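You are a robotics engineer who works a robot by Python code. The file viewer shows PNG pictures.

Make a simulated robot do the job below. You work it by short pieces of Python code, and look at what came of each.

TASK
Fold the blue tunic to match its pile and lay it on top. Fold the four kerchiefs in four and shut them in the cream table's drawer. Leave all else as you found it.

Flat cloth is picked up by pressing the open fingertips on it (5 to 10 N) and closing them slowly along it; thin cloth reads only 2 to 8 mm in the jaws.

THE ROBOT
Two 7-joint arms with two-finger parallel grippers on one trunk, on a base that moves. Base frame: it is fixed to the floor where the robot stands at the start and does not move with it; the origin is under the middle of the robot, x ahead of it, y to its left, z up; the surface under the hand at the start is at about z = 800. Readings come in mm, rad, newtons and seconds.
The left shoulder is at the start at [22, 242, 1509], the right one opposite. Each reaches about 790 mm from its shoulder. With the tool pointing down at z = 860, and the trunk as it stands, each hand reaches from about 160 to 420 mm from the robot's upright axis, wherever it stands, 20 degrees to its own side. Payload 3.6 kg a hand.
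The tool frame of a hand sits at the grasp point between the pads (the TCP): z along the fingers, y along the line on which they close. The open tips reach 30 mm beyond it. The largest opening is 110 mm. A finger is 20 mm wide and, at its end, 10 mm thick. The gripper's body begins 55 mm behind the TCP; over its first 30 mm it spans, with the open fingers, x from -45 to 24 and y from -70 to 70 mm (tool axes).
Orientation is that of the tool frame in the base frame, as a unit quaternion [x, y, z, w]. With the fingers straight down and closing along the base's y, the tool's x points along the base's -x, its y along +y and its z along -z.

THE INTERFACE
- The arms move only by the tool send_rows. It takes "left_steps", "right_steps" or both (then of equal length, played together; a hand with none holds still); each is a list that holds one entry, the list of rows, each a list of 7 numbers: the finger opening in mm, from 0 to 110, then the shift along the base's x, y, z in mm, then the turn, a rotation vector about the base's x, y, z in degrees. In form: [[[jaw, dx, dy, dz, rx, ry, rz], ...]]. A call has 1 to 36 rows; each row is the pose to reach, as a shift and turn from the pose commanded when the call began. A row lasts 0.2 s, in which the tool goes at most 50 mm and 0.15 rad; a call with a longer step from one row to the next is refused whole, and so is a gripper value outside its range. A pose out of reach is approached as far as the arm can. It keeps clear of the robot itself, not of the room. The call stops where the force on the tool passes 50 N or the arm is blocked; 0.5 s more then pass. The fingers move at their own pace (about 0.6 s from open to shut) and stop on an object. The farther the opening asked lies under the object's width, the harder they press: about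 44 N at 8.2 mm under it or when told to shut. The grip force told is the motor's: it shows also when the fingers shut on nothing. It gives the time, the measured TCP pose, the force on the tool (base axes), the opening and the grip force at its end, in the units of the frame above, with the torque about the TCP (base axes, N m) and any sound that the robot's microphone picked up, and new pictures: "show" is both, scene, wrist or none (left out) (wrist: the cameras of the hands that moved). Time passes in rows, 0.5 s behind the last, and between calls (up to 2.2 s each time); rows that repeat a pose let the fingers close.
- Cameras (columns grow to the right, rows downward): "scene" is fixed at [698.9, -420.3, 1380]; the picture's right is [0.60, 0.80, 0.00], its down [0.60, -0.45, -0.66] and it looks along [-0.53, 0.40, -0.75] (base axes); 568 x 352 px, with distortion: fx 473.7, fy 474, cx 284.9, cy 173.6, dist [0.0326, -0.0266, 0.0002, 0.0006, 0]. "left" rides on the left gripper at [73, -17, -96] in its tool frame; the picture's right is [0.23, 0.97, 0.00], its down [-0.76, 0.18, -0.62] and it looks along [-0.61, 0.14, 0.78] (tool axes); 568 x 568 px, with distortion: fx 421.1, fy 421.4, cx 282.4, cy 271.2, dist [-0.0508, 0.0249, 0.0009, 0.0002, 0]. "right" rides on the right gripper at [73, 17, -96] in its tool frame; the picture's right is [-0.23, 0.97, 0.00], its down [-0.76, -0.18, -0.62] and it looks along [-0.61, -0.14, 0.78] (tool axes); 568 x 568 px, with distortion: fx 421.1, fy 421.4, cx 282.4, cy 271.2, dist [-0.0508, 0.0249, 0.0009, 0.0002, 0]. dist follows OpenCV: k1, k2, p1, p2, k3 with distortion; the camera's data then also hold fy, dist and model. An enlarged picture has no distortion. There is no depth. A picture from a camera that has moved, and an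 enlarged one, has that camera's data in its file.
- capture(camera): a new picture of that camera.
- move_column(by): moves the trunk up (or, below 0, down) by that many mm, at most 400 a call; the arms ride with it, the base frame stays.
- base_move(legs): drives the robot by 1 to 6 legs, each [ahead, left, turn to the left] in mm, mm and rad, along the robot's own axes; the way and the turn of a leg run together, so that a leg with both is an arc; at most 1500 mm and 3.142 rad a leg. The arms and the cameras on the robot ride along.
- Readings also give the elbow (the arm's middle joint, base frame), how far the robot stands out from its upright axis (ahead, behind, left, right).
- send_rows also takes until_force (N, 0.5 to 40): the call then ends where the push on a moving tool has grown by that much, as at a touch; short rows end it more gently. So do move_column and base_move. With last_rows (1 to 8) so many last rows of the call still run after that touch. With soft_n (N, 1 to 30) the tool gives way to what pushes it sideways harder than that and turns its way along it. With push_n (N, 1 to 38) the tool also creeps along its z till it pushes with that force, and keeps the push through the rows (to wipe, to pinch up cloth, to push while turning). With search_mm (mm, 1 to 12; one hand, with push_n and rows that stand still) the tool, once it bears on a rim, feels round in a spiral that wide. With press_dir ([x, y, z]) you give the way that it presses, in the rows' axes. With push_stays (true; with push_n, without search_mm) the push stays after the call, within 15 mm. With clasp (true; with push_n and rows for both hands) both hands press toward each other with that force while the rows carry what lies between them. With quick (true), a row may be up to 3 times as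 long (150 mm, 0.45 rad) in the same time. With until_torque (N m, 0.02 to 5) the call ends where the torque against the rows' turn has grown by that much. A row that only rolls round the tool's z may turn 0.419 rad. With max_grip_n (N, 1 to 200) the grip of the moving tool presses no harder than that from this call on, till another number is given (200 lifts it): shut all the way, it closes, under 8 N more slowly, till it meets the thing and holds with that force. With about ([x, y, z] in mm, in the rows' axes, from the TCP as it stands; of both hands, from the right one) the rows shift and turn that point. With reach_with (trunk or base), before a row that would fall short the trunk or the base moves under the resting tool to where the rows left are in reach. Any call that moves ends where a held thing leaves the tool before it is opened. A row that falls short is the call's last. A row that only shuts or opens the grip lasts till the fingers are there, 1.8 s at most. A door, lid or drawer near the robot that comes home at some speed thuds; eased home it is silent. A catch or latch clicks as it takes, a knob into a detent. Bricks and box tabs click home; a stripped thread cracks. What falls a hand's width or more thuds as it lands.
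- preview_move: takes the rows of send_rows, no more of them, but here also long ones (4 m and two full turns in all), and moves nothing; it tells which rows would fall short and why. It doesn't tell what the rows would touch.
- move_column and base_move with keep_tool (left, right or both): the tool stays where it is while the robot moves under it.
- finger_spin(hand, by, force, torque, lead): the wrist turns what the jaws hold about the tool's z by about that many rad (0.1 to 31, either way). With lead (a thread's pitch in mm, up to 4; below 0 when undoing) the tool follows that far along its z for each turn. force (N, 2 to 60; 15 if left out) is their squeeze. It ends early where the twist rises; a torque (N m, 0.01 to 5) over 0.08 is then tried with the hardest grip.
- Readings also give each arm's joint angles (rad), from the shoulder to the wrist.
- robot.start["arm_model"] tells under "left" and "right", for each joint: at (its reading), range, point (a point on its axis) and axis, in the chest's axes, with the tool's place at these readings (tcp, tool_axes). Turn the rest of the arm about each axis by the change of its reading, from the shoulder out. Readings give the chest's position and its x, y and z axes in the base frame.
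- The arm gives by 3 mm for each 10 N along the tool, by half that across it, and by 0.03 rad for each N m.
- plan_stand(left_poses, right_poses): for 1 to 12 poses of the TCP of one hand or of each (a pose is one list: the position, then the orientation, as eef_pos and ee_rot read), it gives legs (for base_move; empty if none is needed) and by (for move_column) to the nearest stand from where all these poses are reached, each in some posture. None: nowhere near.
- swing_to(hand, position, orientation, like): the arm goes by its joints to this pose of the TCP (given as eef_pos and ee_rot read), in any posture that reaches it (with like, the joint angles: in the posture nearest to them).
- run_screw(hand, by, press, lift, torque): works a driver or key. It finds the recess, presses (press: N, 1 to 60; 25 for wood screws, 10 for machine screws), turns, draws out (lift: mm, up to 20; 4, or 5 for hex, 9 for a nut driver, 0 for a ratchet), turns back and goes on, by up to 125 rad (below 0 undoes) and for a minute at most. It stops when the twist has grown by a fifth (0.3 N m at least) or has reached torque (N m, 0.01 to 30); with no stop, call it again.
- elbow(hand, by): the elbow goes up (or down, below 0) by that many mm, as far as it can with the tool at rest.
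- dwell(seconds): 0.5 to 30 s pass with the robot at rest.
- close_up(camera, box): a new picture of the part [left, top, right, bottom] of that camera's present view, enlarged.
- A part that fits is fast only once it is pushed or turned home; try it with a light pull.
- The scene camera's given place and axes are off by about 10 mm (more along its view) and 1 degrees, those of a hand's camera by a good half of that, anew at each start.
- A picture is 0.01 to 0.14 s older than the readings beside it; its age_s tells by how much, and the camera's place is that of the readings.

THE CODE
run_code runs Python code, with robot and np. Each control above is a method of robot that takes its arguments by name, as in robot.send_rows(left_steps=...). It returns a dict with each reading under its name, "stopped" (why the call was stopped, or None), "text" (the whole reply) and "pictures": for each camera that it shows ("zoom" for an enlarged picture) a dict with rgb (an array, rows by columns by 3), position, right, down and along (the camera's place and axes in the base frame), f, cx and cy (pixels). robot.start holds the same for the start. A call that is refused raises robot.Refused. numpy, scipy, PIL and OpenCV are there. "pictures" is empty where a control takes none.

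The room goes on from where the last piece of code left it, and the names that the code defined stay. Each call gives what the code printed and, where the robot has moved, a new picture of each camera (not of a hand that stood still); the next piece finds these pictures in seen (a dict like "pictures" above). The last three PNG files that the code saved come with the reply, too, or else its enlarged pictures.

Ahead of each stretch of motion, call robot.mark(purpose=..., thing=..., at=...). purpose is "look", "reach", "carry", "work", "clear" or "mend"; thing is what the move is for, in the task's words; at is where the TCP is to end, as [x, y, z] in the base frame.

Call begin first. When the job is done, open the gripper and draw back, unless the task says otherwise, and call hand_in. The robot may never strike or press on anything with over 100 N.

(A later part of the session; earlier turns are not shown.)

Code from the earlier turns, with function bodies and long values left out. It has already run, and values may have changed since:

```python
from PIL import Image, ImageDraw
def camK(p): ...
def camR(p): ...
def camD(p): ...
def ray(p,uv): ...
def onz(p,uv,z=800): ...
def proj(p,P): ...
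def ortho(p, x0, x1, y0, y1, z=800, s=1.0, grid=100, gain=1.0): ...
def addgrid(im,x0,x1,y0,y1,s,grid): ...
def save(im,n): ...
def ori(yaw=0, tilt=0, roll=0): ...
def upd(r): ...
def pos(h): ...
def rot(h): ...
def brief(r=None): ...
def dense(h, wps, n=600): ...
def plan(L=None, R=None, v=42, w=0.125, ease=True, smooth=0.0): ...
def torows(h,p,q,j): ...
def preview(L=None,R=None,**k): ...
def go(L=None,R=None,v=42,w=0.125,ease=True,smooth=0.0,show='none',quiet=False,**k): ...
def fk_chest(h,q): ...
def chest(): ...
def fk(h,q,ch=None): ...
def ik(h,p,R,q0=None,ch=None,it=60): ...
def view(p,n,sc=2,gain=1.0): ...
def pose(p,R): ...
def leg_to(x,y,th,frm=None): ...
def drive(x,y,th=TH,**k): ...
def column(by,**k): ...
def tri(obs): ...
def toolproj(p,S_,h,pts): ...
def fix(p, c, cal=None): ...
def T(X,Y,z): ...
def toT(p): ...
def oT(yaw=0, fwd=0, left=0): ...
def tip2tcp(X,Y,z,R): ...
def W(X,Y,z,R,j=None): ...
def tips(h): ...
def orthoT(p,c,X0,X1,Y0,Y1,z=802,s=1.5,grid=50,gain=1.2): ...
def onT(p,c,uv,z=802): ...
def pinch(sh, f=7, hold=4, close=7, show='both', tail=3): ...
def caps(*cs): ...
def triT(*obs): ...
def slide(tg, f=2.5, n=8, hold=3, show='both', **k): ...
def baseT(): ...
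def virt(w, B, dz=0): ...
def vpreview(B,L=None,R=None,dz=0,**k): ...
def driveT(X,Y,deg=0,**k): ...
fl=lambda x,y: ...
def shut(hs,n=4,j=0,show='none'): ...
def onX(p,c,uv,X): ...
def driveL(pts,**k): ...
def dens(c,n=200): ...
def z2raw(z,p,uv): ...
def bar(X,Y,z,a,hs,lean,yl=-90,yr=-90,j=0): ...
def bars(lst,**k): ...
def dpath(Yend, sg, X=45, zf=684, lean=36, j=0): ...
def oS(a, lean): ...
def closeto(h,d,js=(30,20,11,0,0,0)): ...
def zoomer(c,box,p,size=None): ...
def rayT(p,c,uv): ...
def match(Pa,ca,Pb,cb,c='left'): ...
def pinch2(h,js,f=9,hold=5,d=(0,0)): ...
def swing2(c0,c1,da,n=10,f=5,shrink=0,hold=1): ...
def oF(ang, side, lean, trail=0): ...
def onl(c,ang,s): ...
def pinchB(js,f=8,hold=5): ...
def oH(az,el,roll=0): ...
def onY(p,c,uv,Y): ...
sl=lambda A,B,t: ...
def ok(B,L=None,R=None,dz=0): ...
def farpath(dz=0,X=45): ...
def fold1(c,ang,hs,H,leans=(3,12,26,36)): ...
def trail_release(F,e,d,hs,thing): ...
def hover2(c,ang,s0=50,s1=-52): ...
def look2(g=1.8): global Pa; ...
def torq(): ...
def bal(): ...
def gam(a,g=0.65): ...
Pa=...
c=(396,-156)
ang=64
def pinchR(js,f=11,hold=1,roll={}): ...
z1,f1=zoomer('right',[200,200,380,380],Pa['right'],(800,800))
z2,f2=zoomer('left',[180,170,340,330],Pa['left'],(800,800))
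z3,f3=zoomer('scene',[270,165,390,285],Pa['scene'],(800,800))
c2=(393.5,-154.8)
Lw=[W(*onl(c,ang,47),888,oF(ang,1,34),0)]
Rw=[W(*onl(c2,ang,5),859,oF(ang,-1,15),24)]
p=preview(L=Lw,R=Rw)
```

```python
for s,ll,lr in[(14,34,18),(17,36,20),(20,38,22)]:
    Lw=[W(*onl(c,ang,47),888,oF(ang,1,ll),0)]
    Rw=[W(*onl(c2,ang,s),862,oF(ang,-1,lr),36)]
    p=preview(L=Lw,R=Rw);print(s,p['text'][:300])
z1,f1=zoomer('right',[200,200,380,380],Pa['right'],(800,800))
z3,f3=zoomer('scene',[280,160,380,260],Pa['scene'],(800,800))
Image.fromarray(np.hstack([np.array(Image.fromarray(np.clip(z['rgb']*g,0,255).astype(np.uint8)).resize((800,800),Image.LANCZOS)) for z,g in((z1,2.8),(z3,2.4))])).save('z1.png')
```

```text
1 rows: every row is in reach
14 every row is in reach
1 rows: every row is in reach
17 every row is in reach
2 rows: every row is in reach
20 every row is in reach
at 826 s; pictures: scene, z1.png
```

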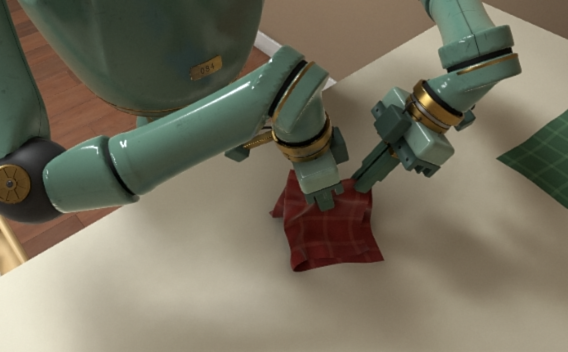

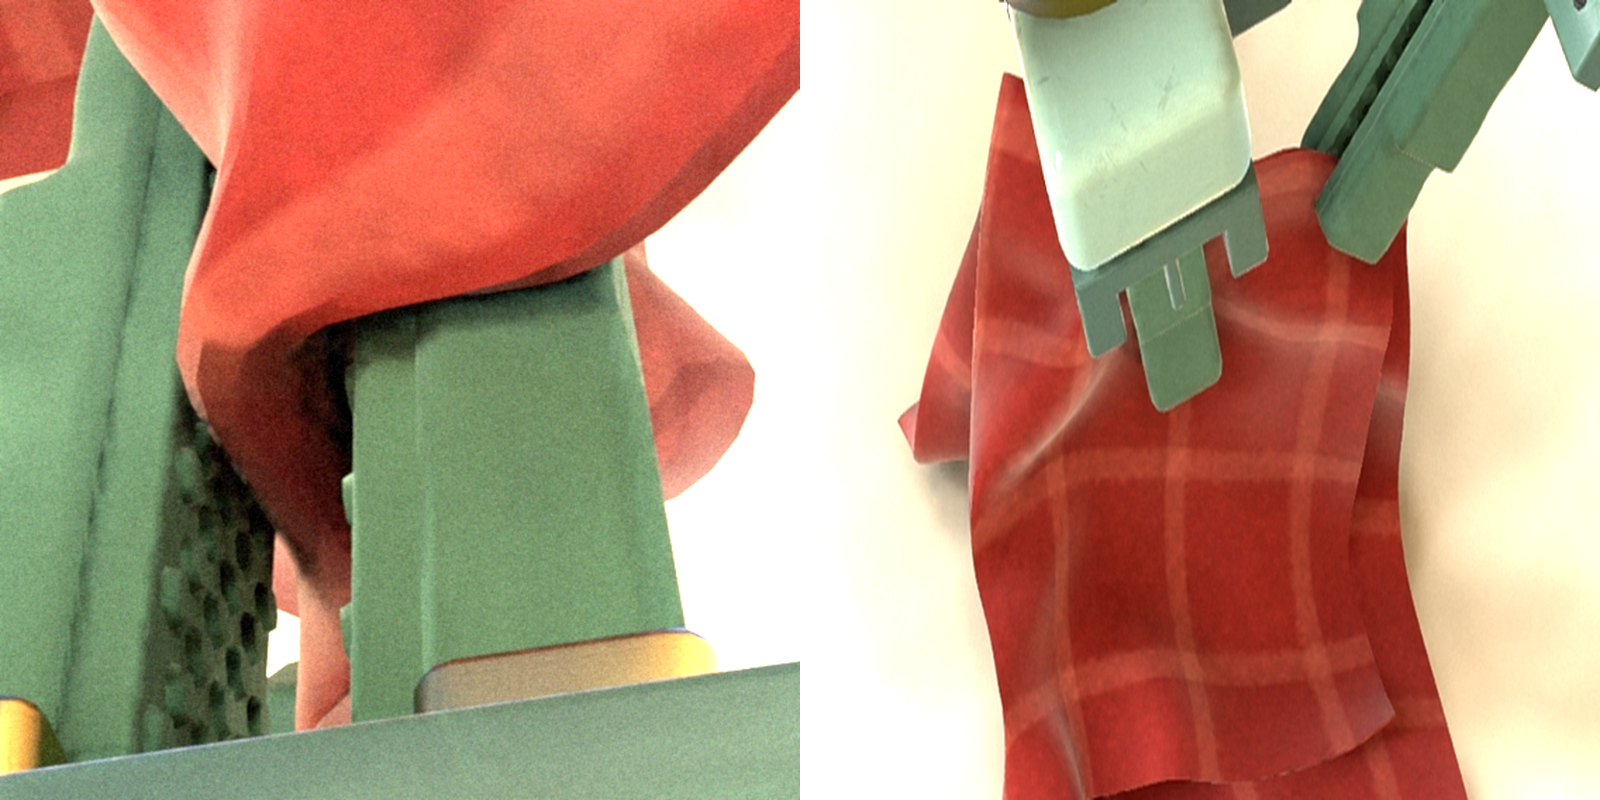

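```python
for s,ll,lr in[(20,34,12),(20,36,14),(22,36,16),(18,34,12),(18,32,14)]:
    Lw=[W(*onl(c,ang,47),888,oF(ang,1,ll),0)]
    Rw=[W(*onl(c2,ang,s),866,oF(ang,-1,lr),36)]
    p=preview(L=Lw,R=Rw);print(s,ll,lr,p['text'][:300])
    # clearance of the gripper bodies' backs
    (pl,Rl,_),(pr,Rr,_)=Lw[0],Rw[0]
    def box(p,R,x0,x1,y,z0,z1): 
        g=np.array([[x,yy,z] for x in np.linspace(x0,x1,8) for yy in np.linspace(-y,y,7) for z in np.linspace(z0,z1,8)]);return p+R.apply(g)
    A=np.vstack([box(pl,Rl,-45,24,70,-85,-55),box(pl,Rl,-10,10,14,-55,30)]);B=np.vstack([box(pr,Rr,-45,24,70,-85,-55),box(pr,Rr,-10,10,14,-55,30)])
    print('  gap',np.linalg.norm(A[:,None]-B[None],axis=2).min().round(1))
```

```text
1 rows: every row is in reach
20 34 12 every row is in reach
  gap 14.2
1 rows: every row is in reach
20 36 14 every row is in reach
  gap 15.3
1 rows: every row is in reach
22 36 16 every row is in reach
  gap 14.2
1 rows: every row is in reach
18 34 12 every row is in reach
  gap 16.2
1 rows: every row is in reach
18 32 14 every row is in reach
  gap 16.9
at 826 s; pictures: scene
```

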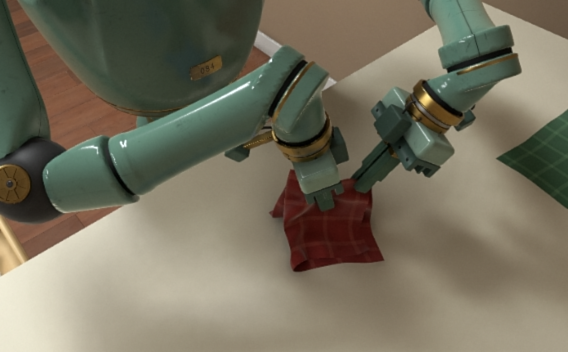

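```python
c2=(395,-155.5)
robot.mark(purpose='mend',thing='red kerchief',at=[float(x) for x in T(*onl(c2,ang,19),893)])
shut(['right'],n=2,j=48)
r=go(L=[W(*onl(c,ang,47),888,oF(ang,1,32),0)],R=[W(*onl(c2,ang,19),864,oF(ang,-1,14),48)],v=6,quiet=True)
torq();look2()
```

```text
open [48.1] grip [0.1] None
left F [ 0.3 -0.4  0. ] Ttool [ 0.06  0.05 -0.  ] [ 415.7 -113.4  887.8] 2.6
right F [-0.5 -0.4  0.6] Ttool [ 0.06 -0.05 -0.02] [ 403.9 -138.4  863.2] 48.1
at 828 s; pictures: scene, right, ab.png, zs.png
```

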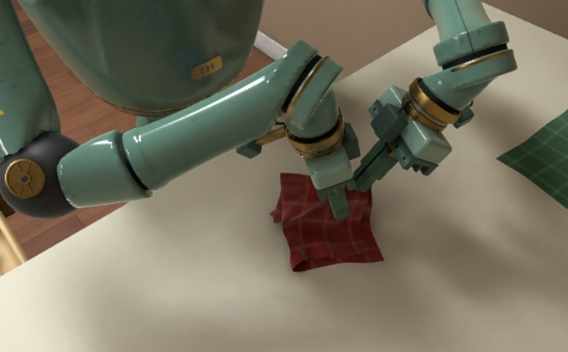

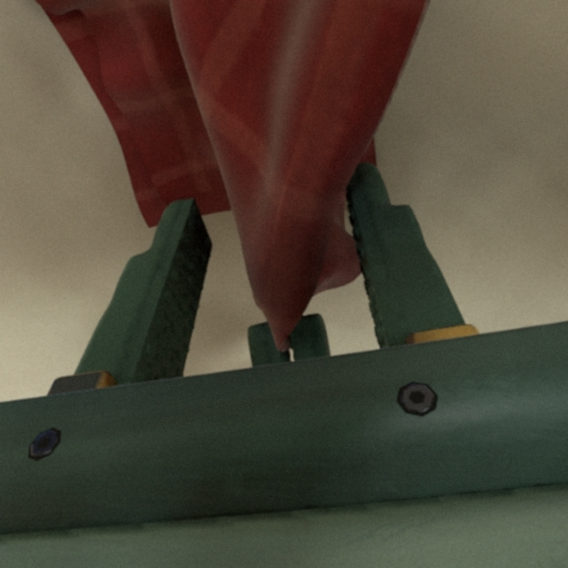

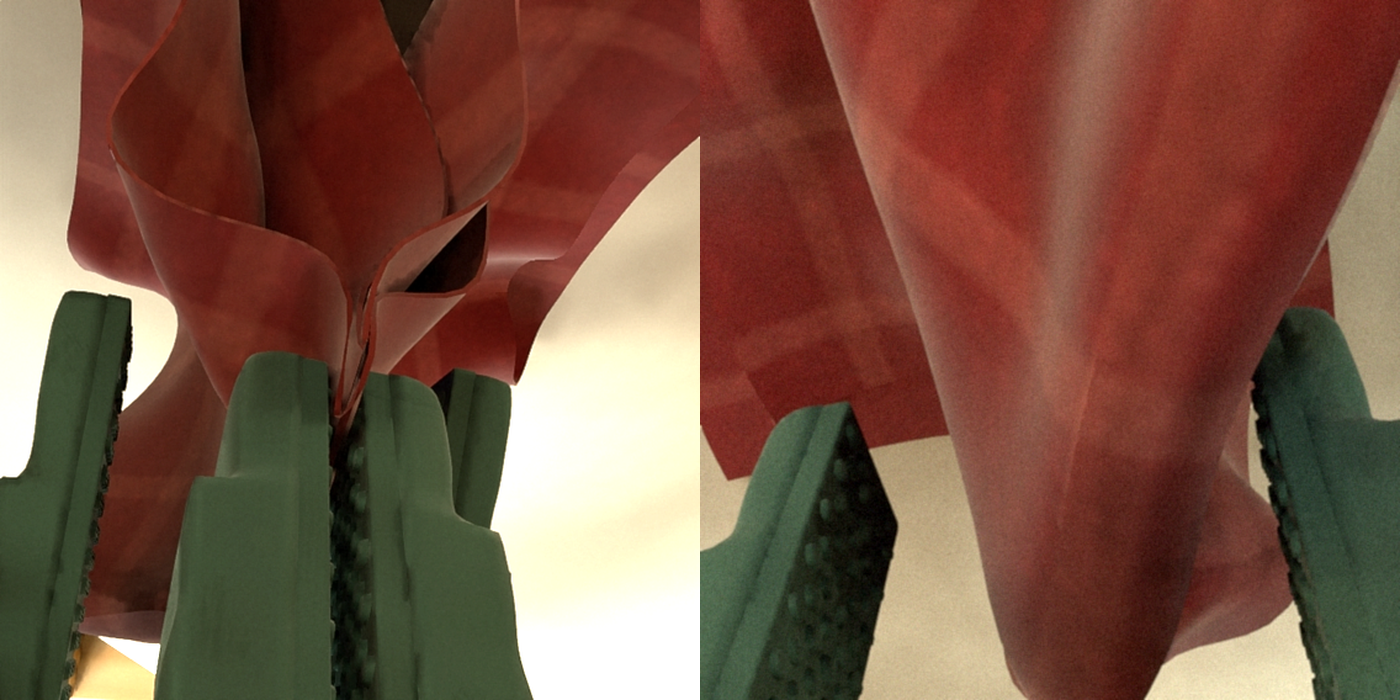

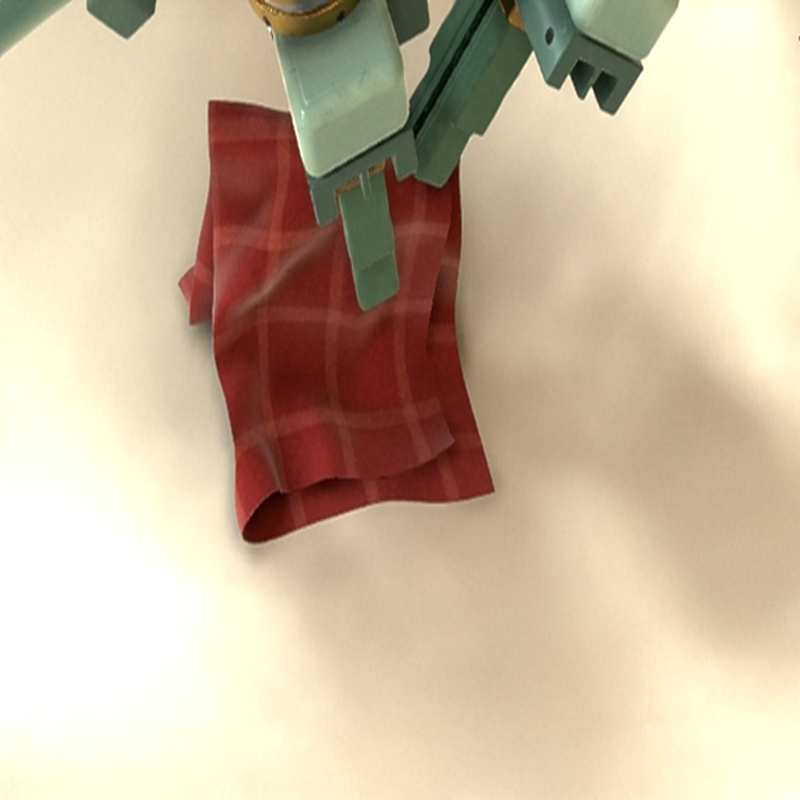

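```python
def box(p,R,x0,x1,y,z0,z1): 
    g=np.array([[x,yy,z] for x in np.linspace(x0,x1,10) for yy in np.linspace(-y,y,9) for z in np.linspace(z0,z1,10)]);return p+R.apply(g)
def gap(wl,wr):
    (pl,Rl,_),(pr,Rr,_)=wl,wr
    A=np.vstack([box(pl,Rl,-45,24,70,-85,-55),box(pl,Rl,-10,10,14,-55,30)]);B=np.vstack([box(pr,Rr,-45,24,70,-85,-55),box(pr,Rr,-10,10,14,-55,30)])
    return np.linalg.norm(A[:,None]-B[None],axis=2).min().round(1)
for s,ll,lr in[(4,20,15),(6,20,16),(8,22,16),(8,20,18),(4,18,16),(10,22,18),(10,18,20)]:
    Lw=[W(*onl(c,ang,46),882,oF(ang,1,ll),0)]
    Rw=[W(*onl(c2,ang,s),856,oF(ang,-1,lr),48)]
    p=preview(L=Lw,R=Rw);print(s,ll,lr,p['text'][:200],gap(Lw[0],Rw[0]))
```

```text
2 rows: every row is in reach
4 20 15 every row is in reach 14.3
2 rows: every row is in reach
6 20 16 every row is in reach 14.2
2 rows: every row is in reach
8 22 16 every row is in reach 15.6
2 rows: every row is in reach
8 20 18 every row is in reach 16.1
2 rows: every row is in reach
4 18 16 every row is in reach 12.8
2 rows: every row is in reach
10 22 18 every row is in reach 17.5
2 rows: every row is in reach
10 18 20 every row is in reach 14.7
at 828 s; pictures: scene
```

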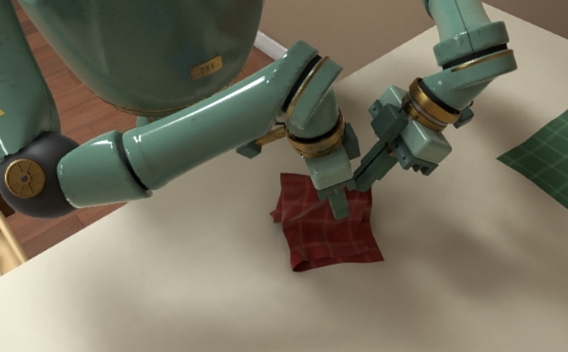

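```python
robot.mark(purpose='mend',thing='red kerchief',at=[float(x) for x in T(*onl(c2,ang,8),885)])
r=go(L=[W(*onl(c,ang,46),882,oF(ang,1,19),0)],R=[W(*onl(c2,ang,8),856,oF(ang,-1,18),48)],v=5,w=0.06,quiet=True)
torq();look2()
```

```text
left F [ 0.3 -0.1  0.1] Ttool [ 0.06  0.02 -0.01] [ 416.3 -115.1  882.6] 2.6
right F [-0.8  0.4  0.5] Ttool [ 0.14  0.03 -0.01] [ 398.1 -148.5  856.7] 48.1
at 829 s; pictures: scene, right, left, ab.png, zs.png
```

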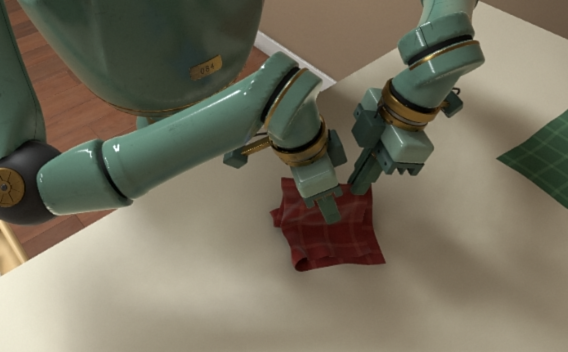

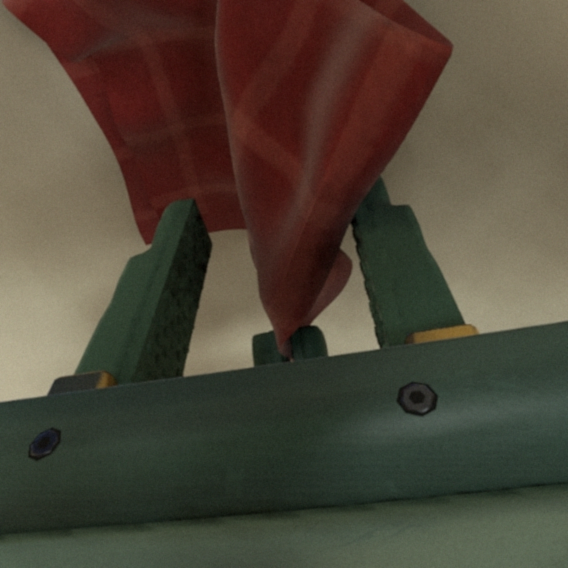

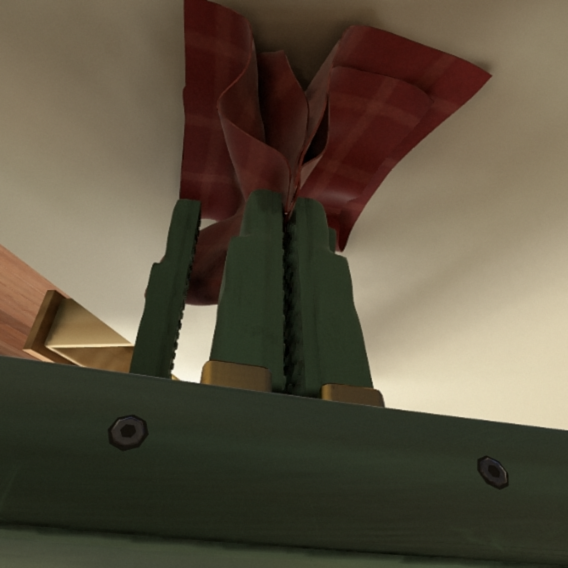

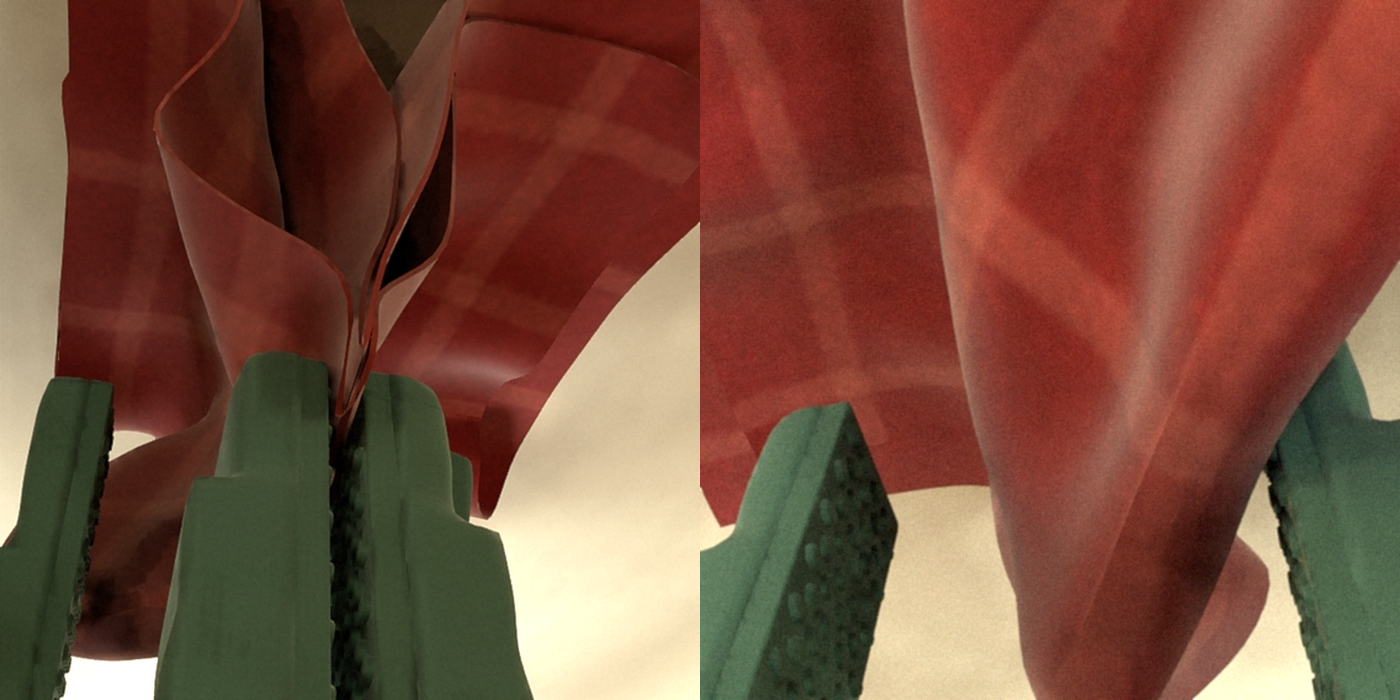

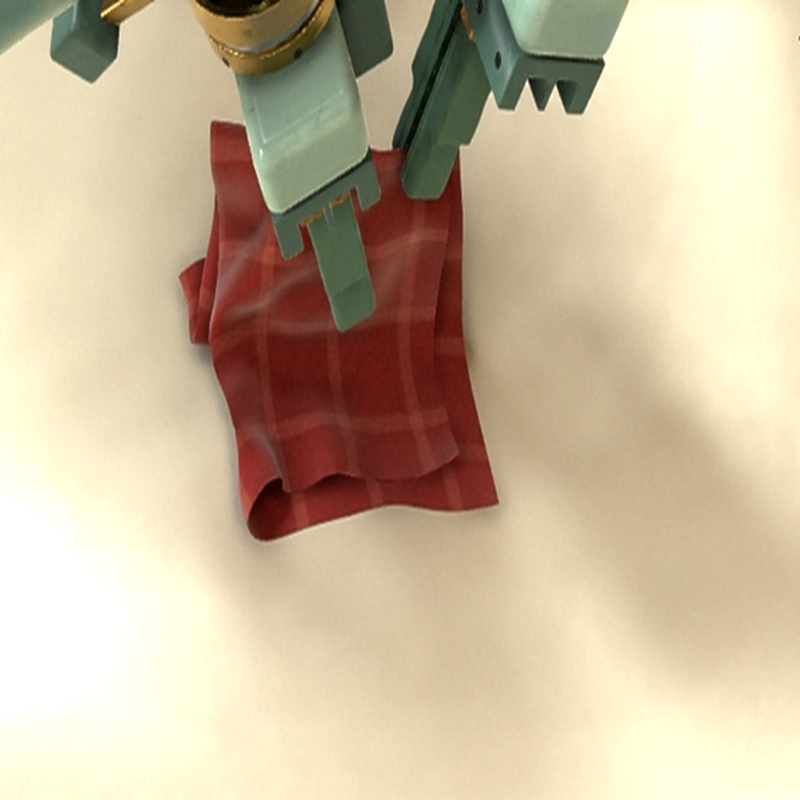

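```python
u=np.array([np.sin(np.radians(ang)),-np.cos(np.radians(ang))])
def pt(s,du): return tuple(np.array(onl(c2,ang,s))+du*u)
Lw=[W(*onl(c,ang,46),884,oF(ang,1,20),0),W(*onl(c,ang,46),887,oF(ang,1,21),0)]
Rw=[W(*pt(9,5),860,oF(ang,-1,18,15),48),W(*pt(10,9),864,oF(ang,-1,18,28),40)]
p=preview(L=Lw,R=Rw);print(p['text'][:200],[gap(a,b) for a,b in zip(Lw,Rw)])
```

```text
5 rows: every row is in reach
every row is in reach [np.float64(12.3), np.float64(10.9)]
at 829 s; pictures: scene
```

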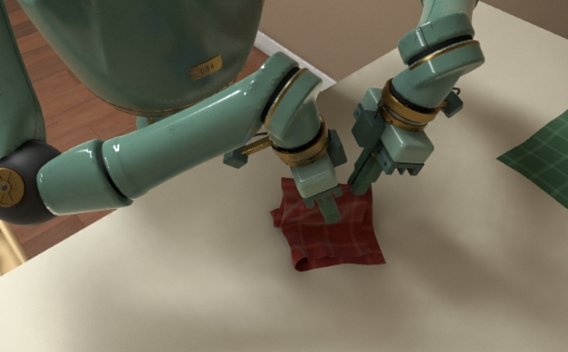

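```python
Lw=[W(*onl(c,ang,46),884,oF(ang,1,21),0),W(*onl(c,ang,46),887,oF(ang,1,23),0)]
Rw=[W(*pt(9,5),860,oF(ang,-1,18,15),46),W(*pt(10,9),864,oF(ang,-1,18,28),34)]
r=go(L=Lw,R=Rw,v=8,w=0.09,quiet=True)
torq();look2()
```

```text
left F [ 0.5 -0.3 -0.2] Ttool [ 0.07  0.01 -0.01] [ 416.5 -114.8  886.1] 2.6
right F [-1.  -0.5  0.3] Ttool [ 0.08 -0.09 -0.01] [ 407.9 -150.5  864.1] 33.1
at 831 s; pictures: scene, right, left, ab.png, zs.png
```

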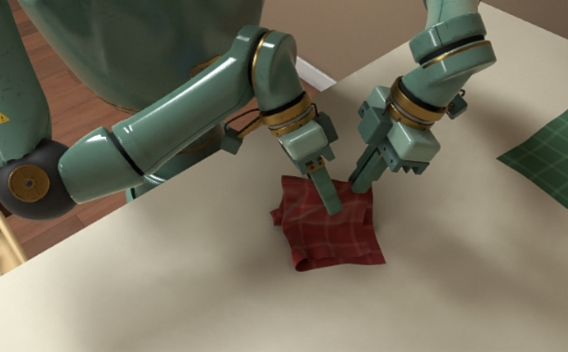

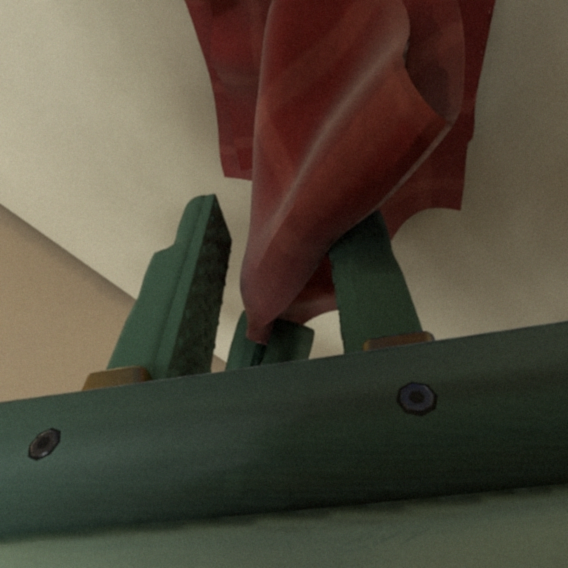

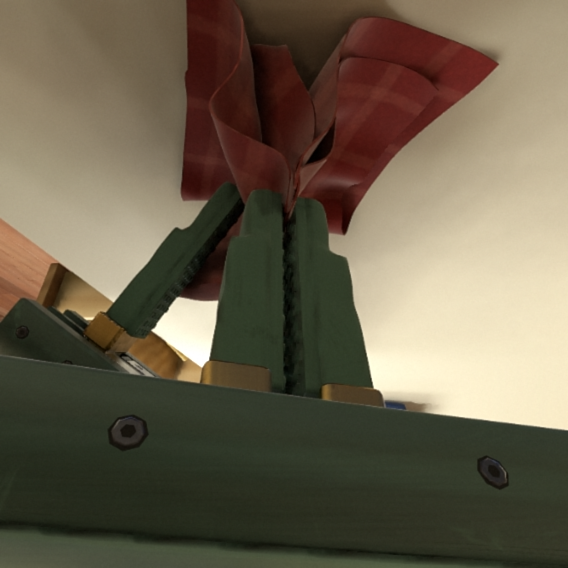

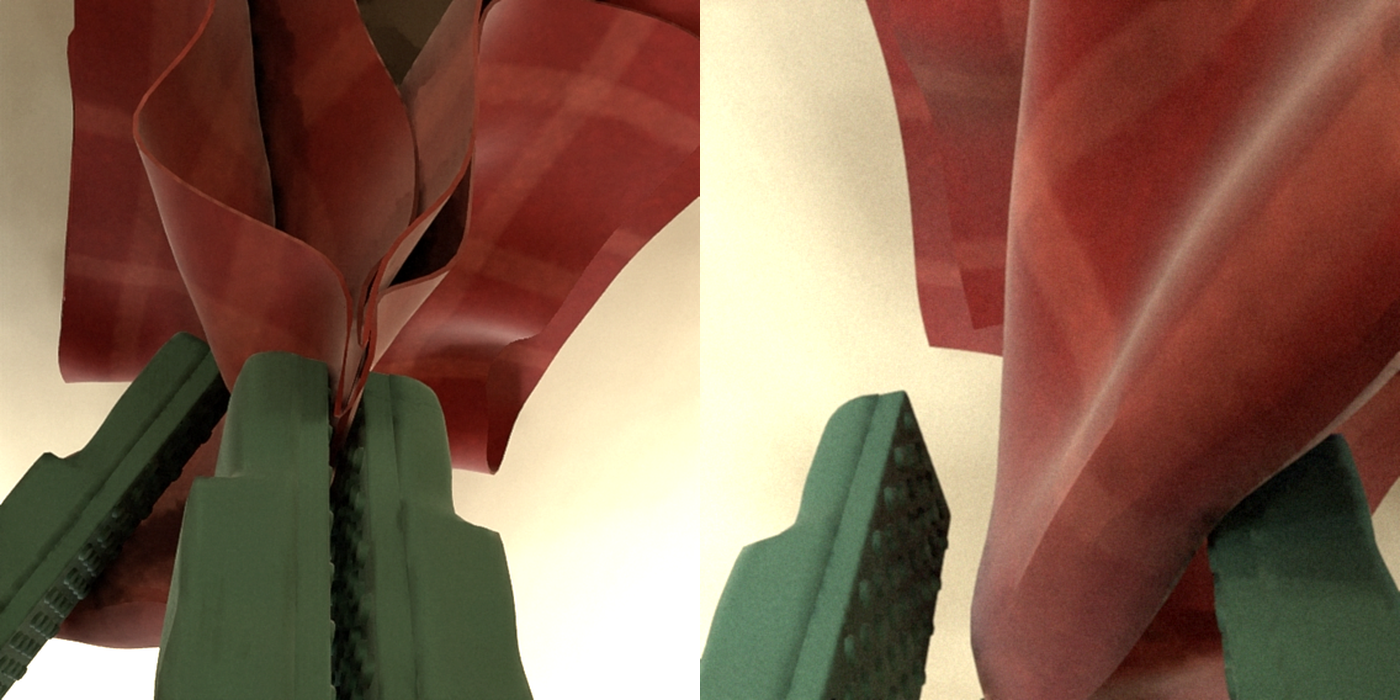

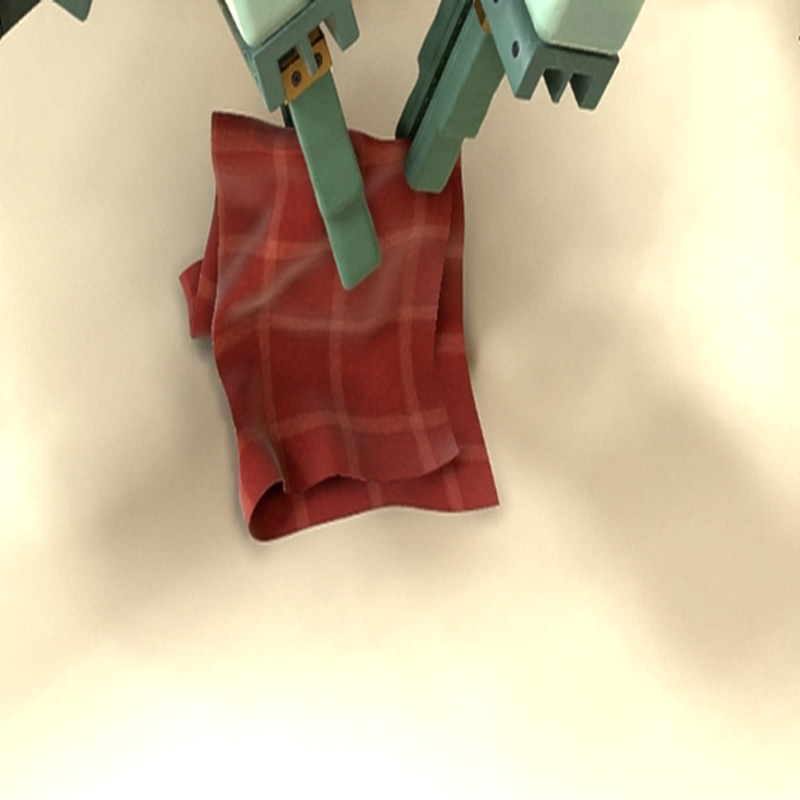

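```python
closeto('right',[0,0,1],js=(27,21,15,9,4,0,0,0))
torq();look2()
```

```text
3.2 44.0 [4.6, -3.2, 2.5] [ 409.3 -151.9  865.7]
left F [-4.5  2.6 -2.3] Ttool [0.13 0.09 0.18] [ 415.1 -113.9  885.7] 3.2
right F [ 4.4 -3.5  2.5] Ttool [-0.06 -0.08  0.17] [ 409.3 -151.9  865.7] 3.2
at 839 s; pictures: scene, right, ab.png, zs.png
```

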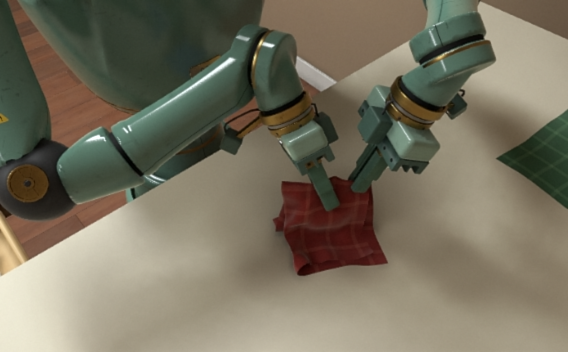

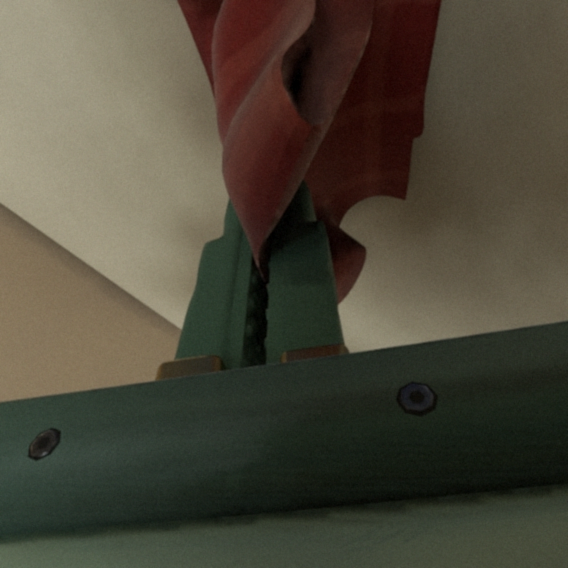

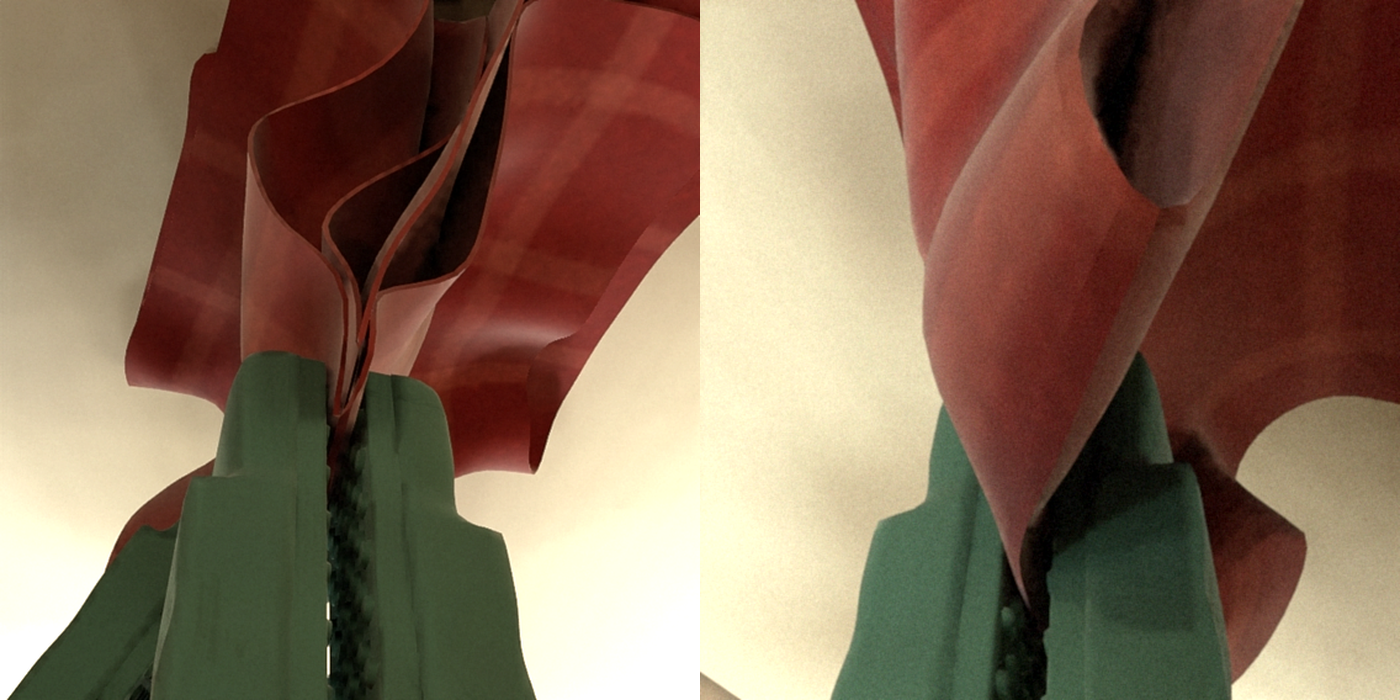

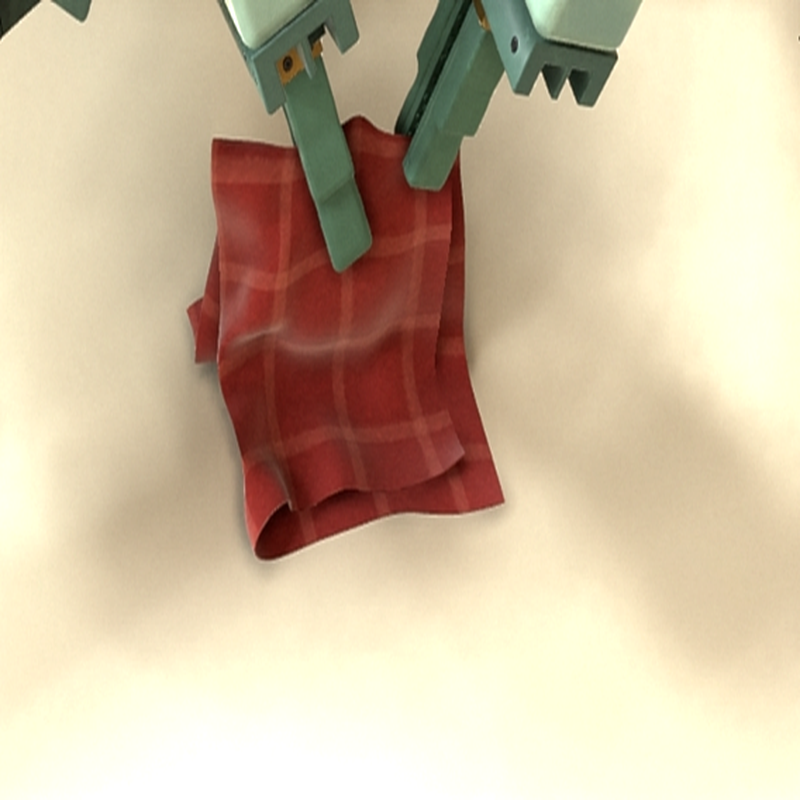

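```python
robot.mark(purpose='clear',thing='red kerchief',at=[float(x) for x in T(*onl(c,ang,140),975)])
shut(['left'],n=2,j=24)
robot.mark(purpose='carry',thing='red kerchief',at=[float(x) for x in T(*pt(-10,-30),965)])
Lw=[W(*onl(c,ang,60),898,oF(ang,1,24),30),W(*onl(c,ang,95),920,oF(ang,1,25),40),W(*onl(c,ang,140),945,oF(ang,1,26),50)]
Rw=[W(*pt(9,8),866,oF(ang,-1,17,24),0),W(*pt(4,-8),895,oF(ang,-1,15,12),0),W(*pt(-8,-32),935,oF(ang,-1,13,0),0)]
p=preview(L=Lw,R=Rw);print(p['text'][:200])
r=go(L=Lw,R=Rw,v=18,w=0.09,smooth=0.6,quiet=True)
torq();Pa=caps()
zs,fs=zoomer('scene',[240,120,420,300],Pa['scene'],(800,800))
Image.fromarray(np.hstack([np.array(Image.fromarray(np.clip(z*g,0,255).astype(np.uint8)).resize((800,800),Image.LANCZOS)) for z,g in((Pa['left']['rgb'],1.8),(zs['rgb'],1.8))])).save('z1.png')
```

```text
open [24.4] grip [0.0] None
5 rows: every row is in reach
every row is in reach
left F [ 0.4 -0.3  0.1] Ttool [0.09 0.02 0.  ] [459.1 -30.3 945.9] 48.4
right F [-0.5  0.1  0.2] Ttool [ 0.12 -0.01 -0.02] [ 362.7 -148.5  935.5] 2.6
at 847 s; pictures: scene, right, left, z1.png
```

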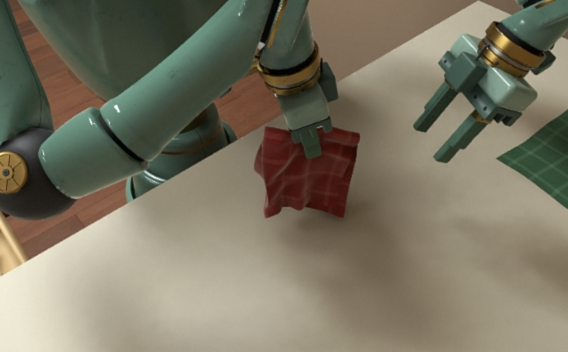

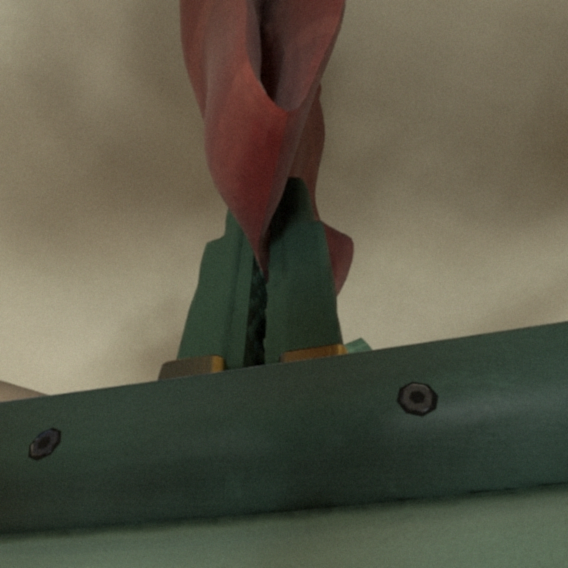

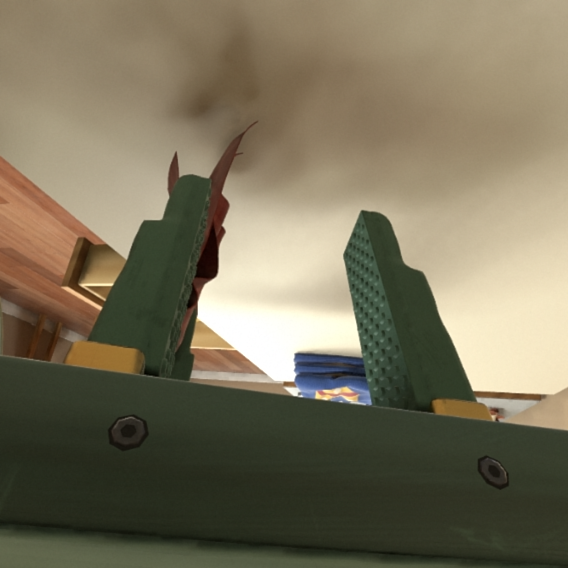

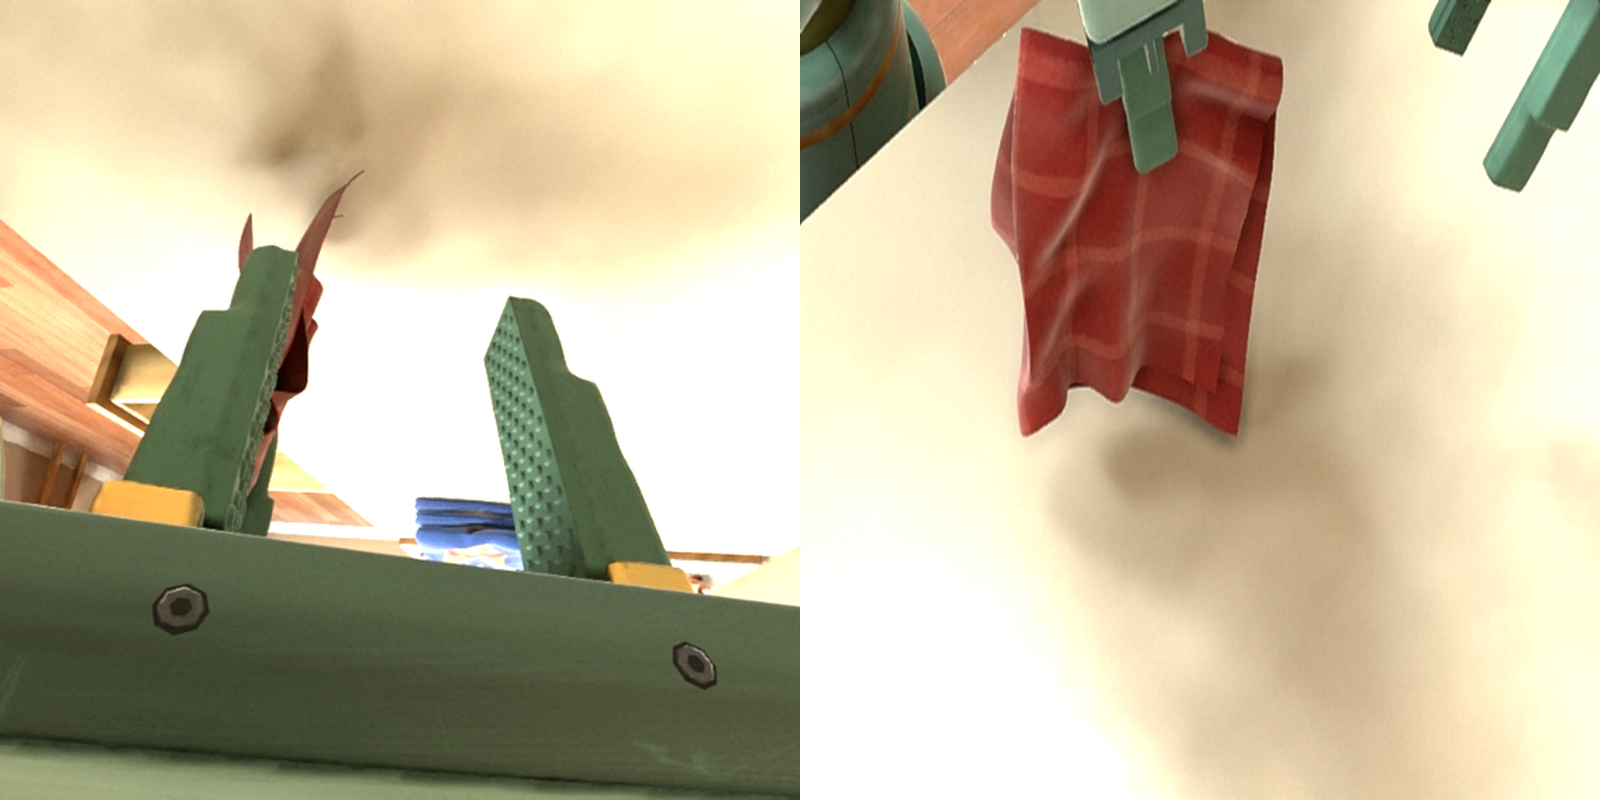

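```python
z1,f1=zoomer('left',[150,105,270,225],Pa['left'],(900,900))
Image.fromarray(np.clip(z1['rgb']*1.6,0,255).astype(np.uint8)).resize((900,900),Image.LANCZOS).save('z1.png')
```

```text
at 848 s; pictures: z1.png
```

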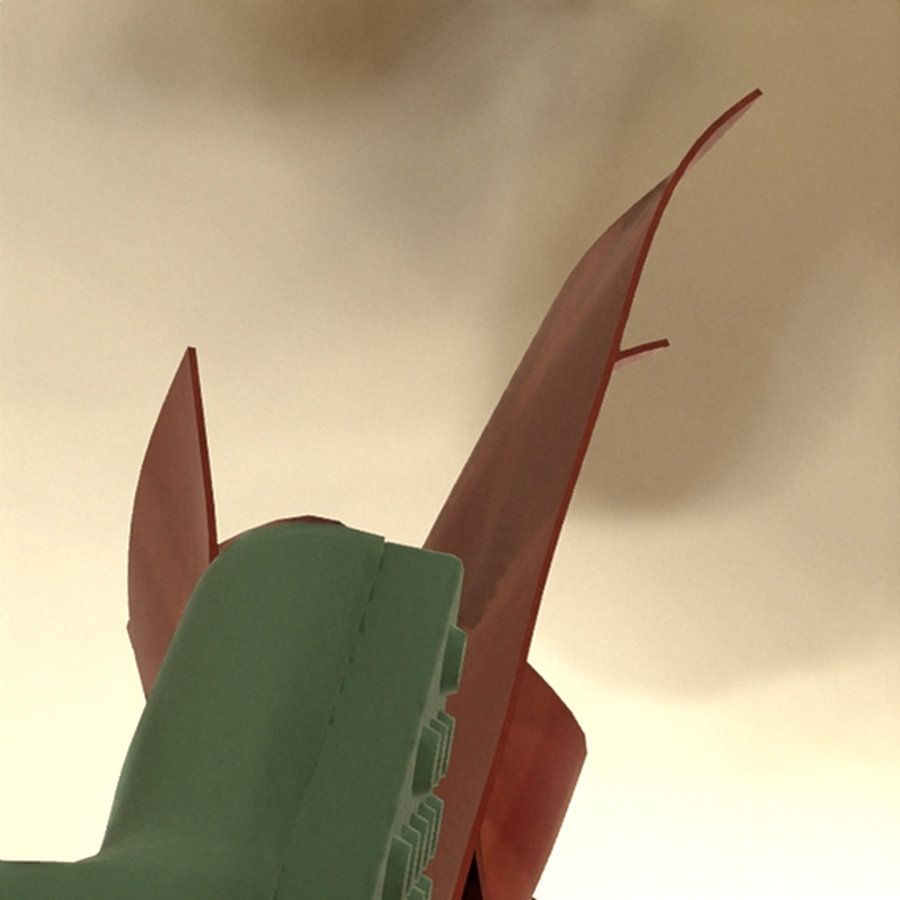

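```python
robot.mark(purpose='look',thing='red kerchief',at=[float(x) for x in T(*pt(135,-35),925)])
Lw=[W(*pt(135,-35),900,oF(ang,1,36),80)]
p=preview(L=Lw);print(p['text'][:200])
r=go(L=Lw,v=25,quiet=True)
Pa=caps()
z1,f1=zoomer('left',[170,60,410,300],Pa['left'],(900,900))
Image.fromarray(np.clip(z1['rgb']*1.8,0,255).astype(np.uint8)).resize((900,900),Image.LANCZOS).save('z1.png')
```

```text
2 rows: every row is in reach
every row is in reach
at 849 s; pictures: scene, left, z1.png
```

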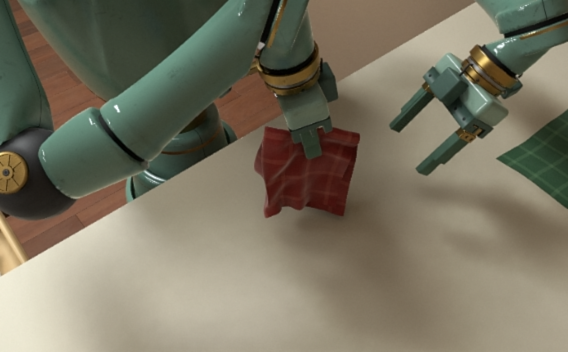

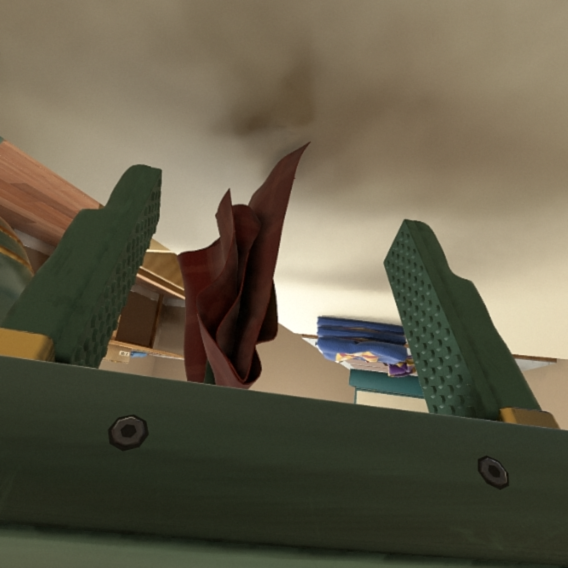

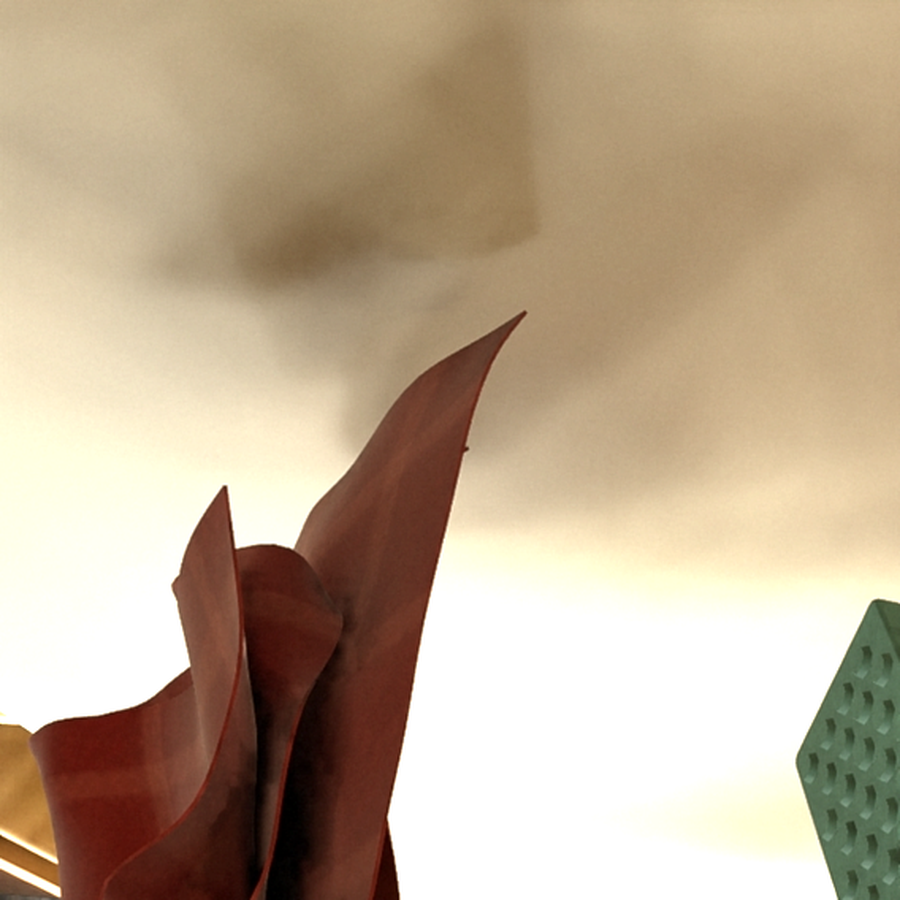

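```python
zs,fs=zoomer('scene',[250,120,370,240],Pa['scene'],(840,840))
Image.fromarray(np.clip(zs['rgb']*1.9,0,255).astype(np.uint8)).resize((840,840),Image.LANCZOS).save('zs.png')
def su(P):
    P=np.array(P,float).ravel();d=P[:2]-np.array(c2);return np.array([d@np.array([np.cos(np.radians(ang)),np.sin(np.radians(ang))]),d@u,P[2]]).round(1)
print(su(tips('right')),su(tips('left')))
```

```text
(*obs)
[ -7.9 -32.  935.4] [134.6 -34.8 900. ]
at 849 s; pictures: zs.png
```

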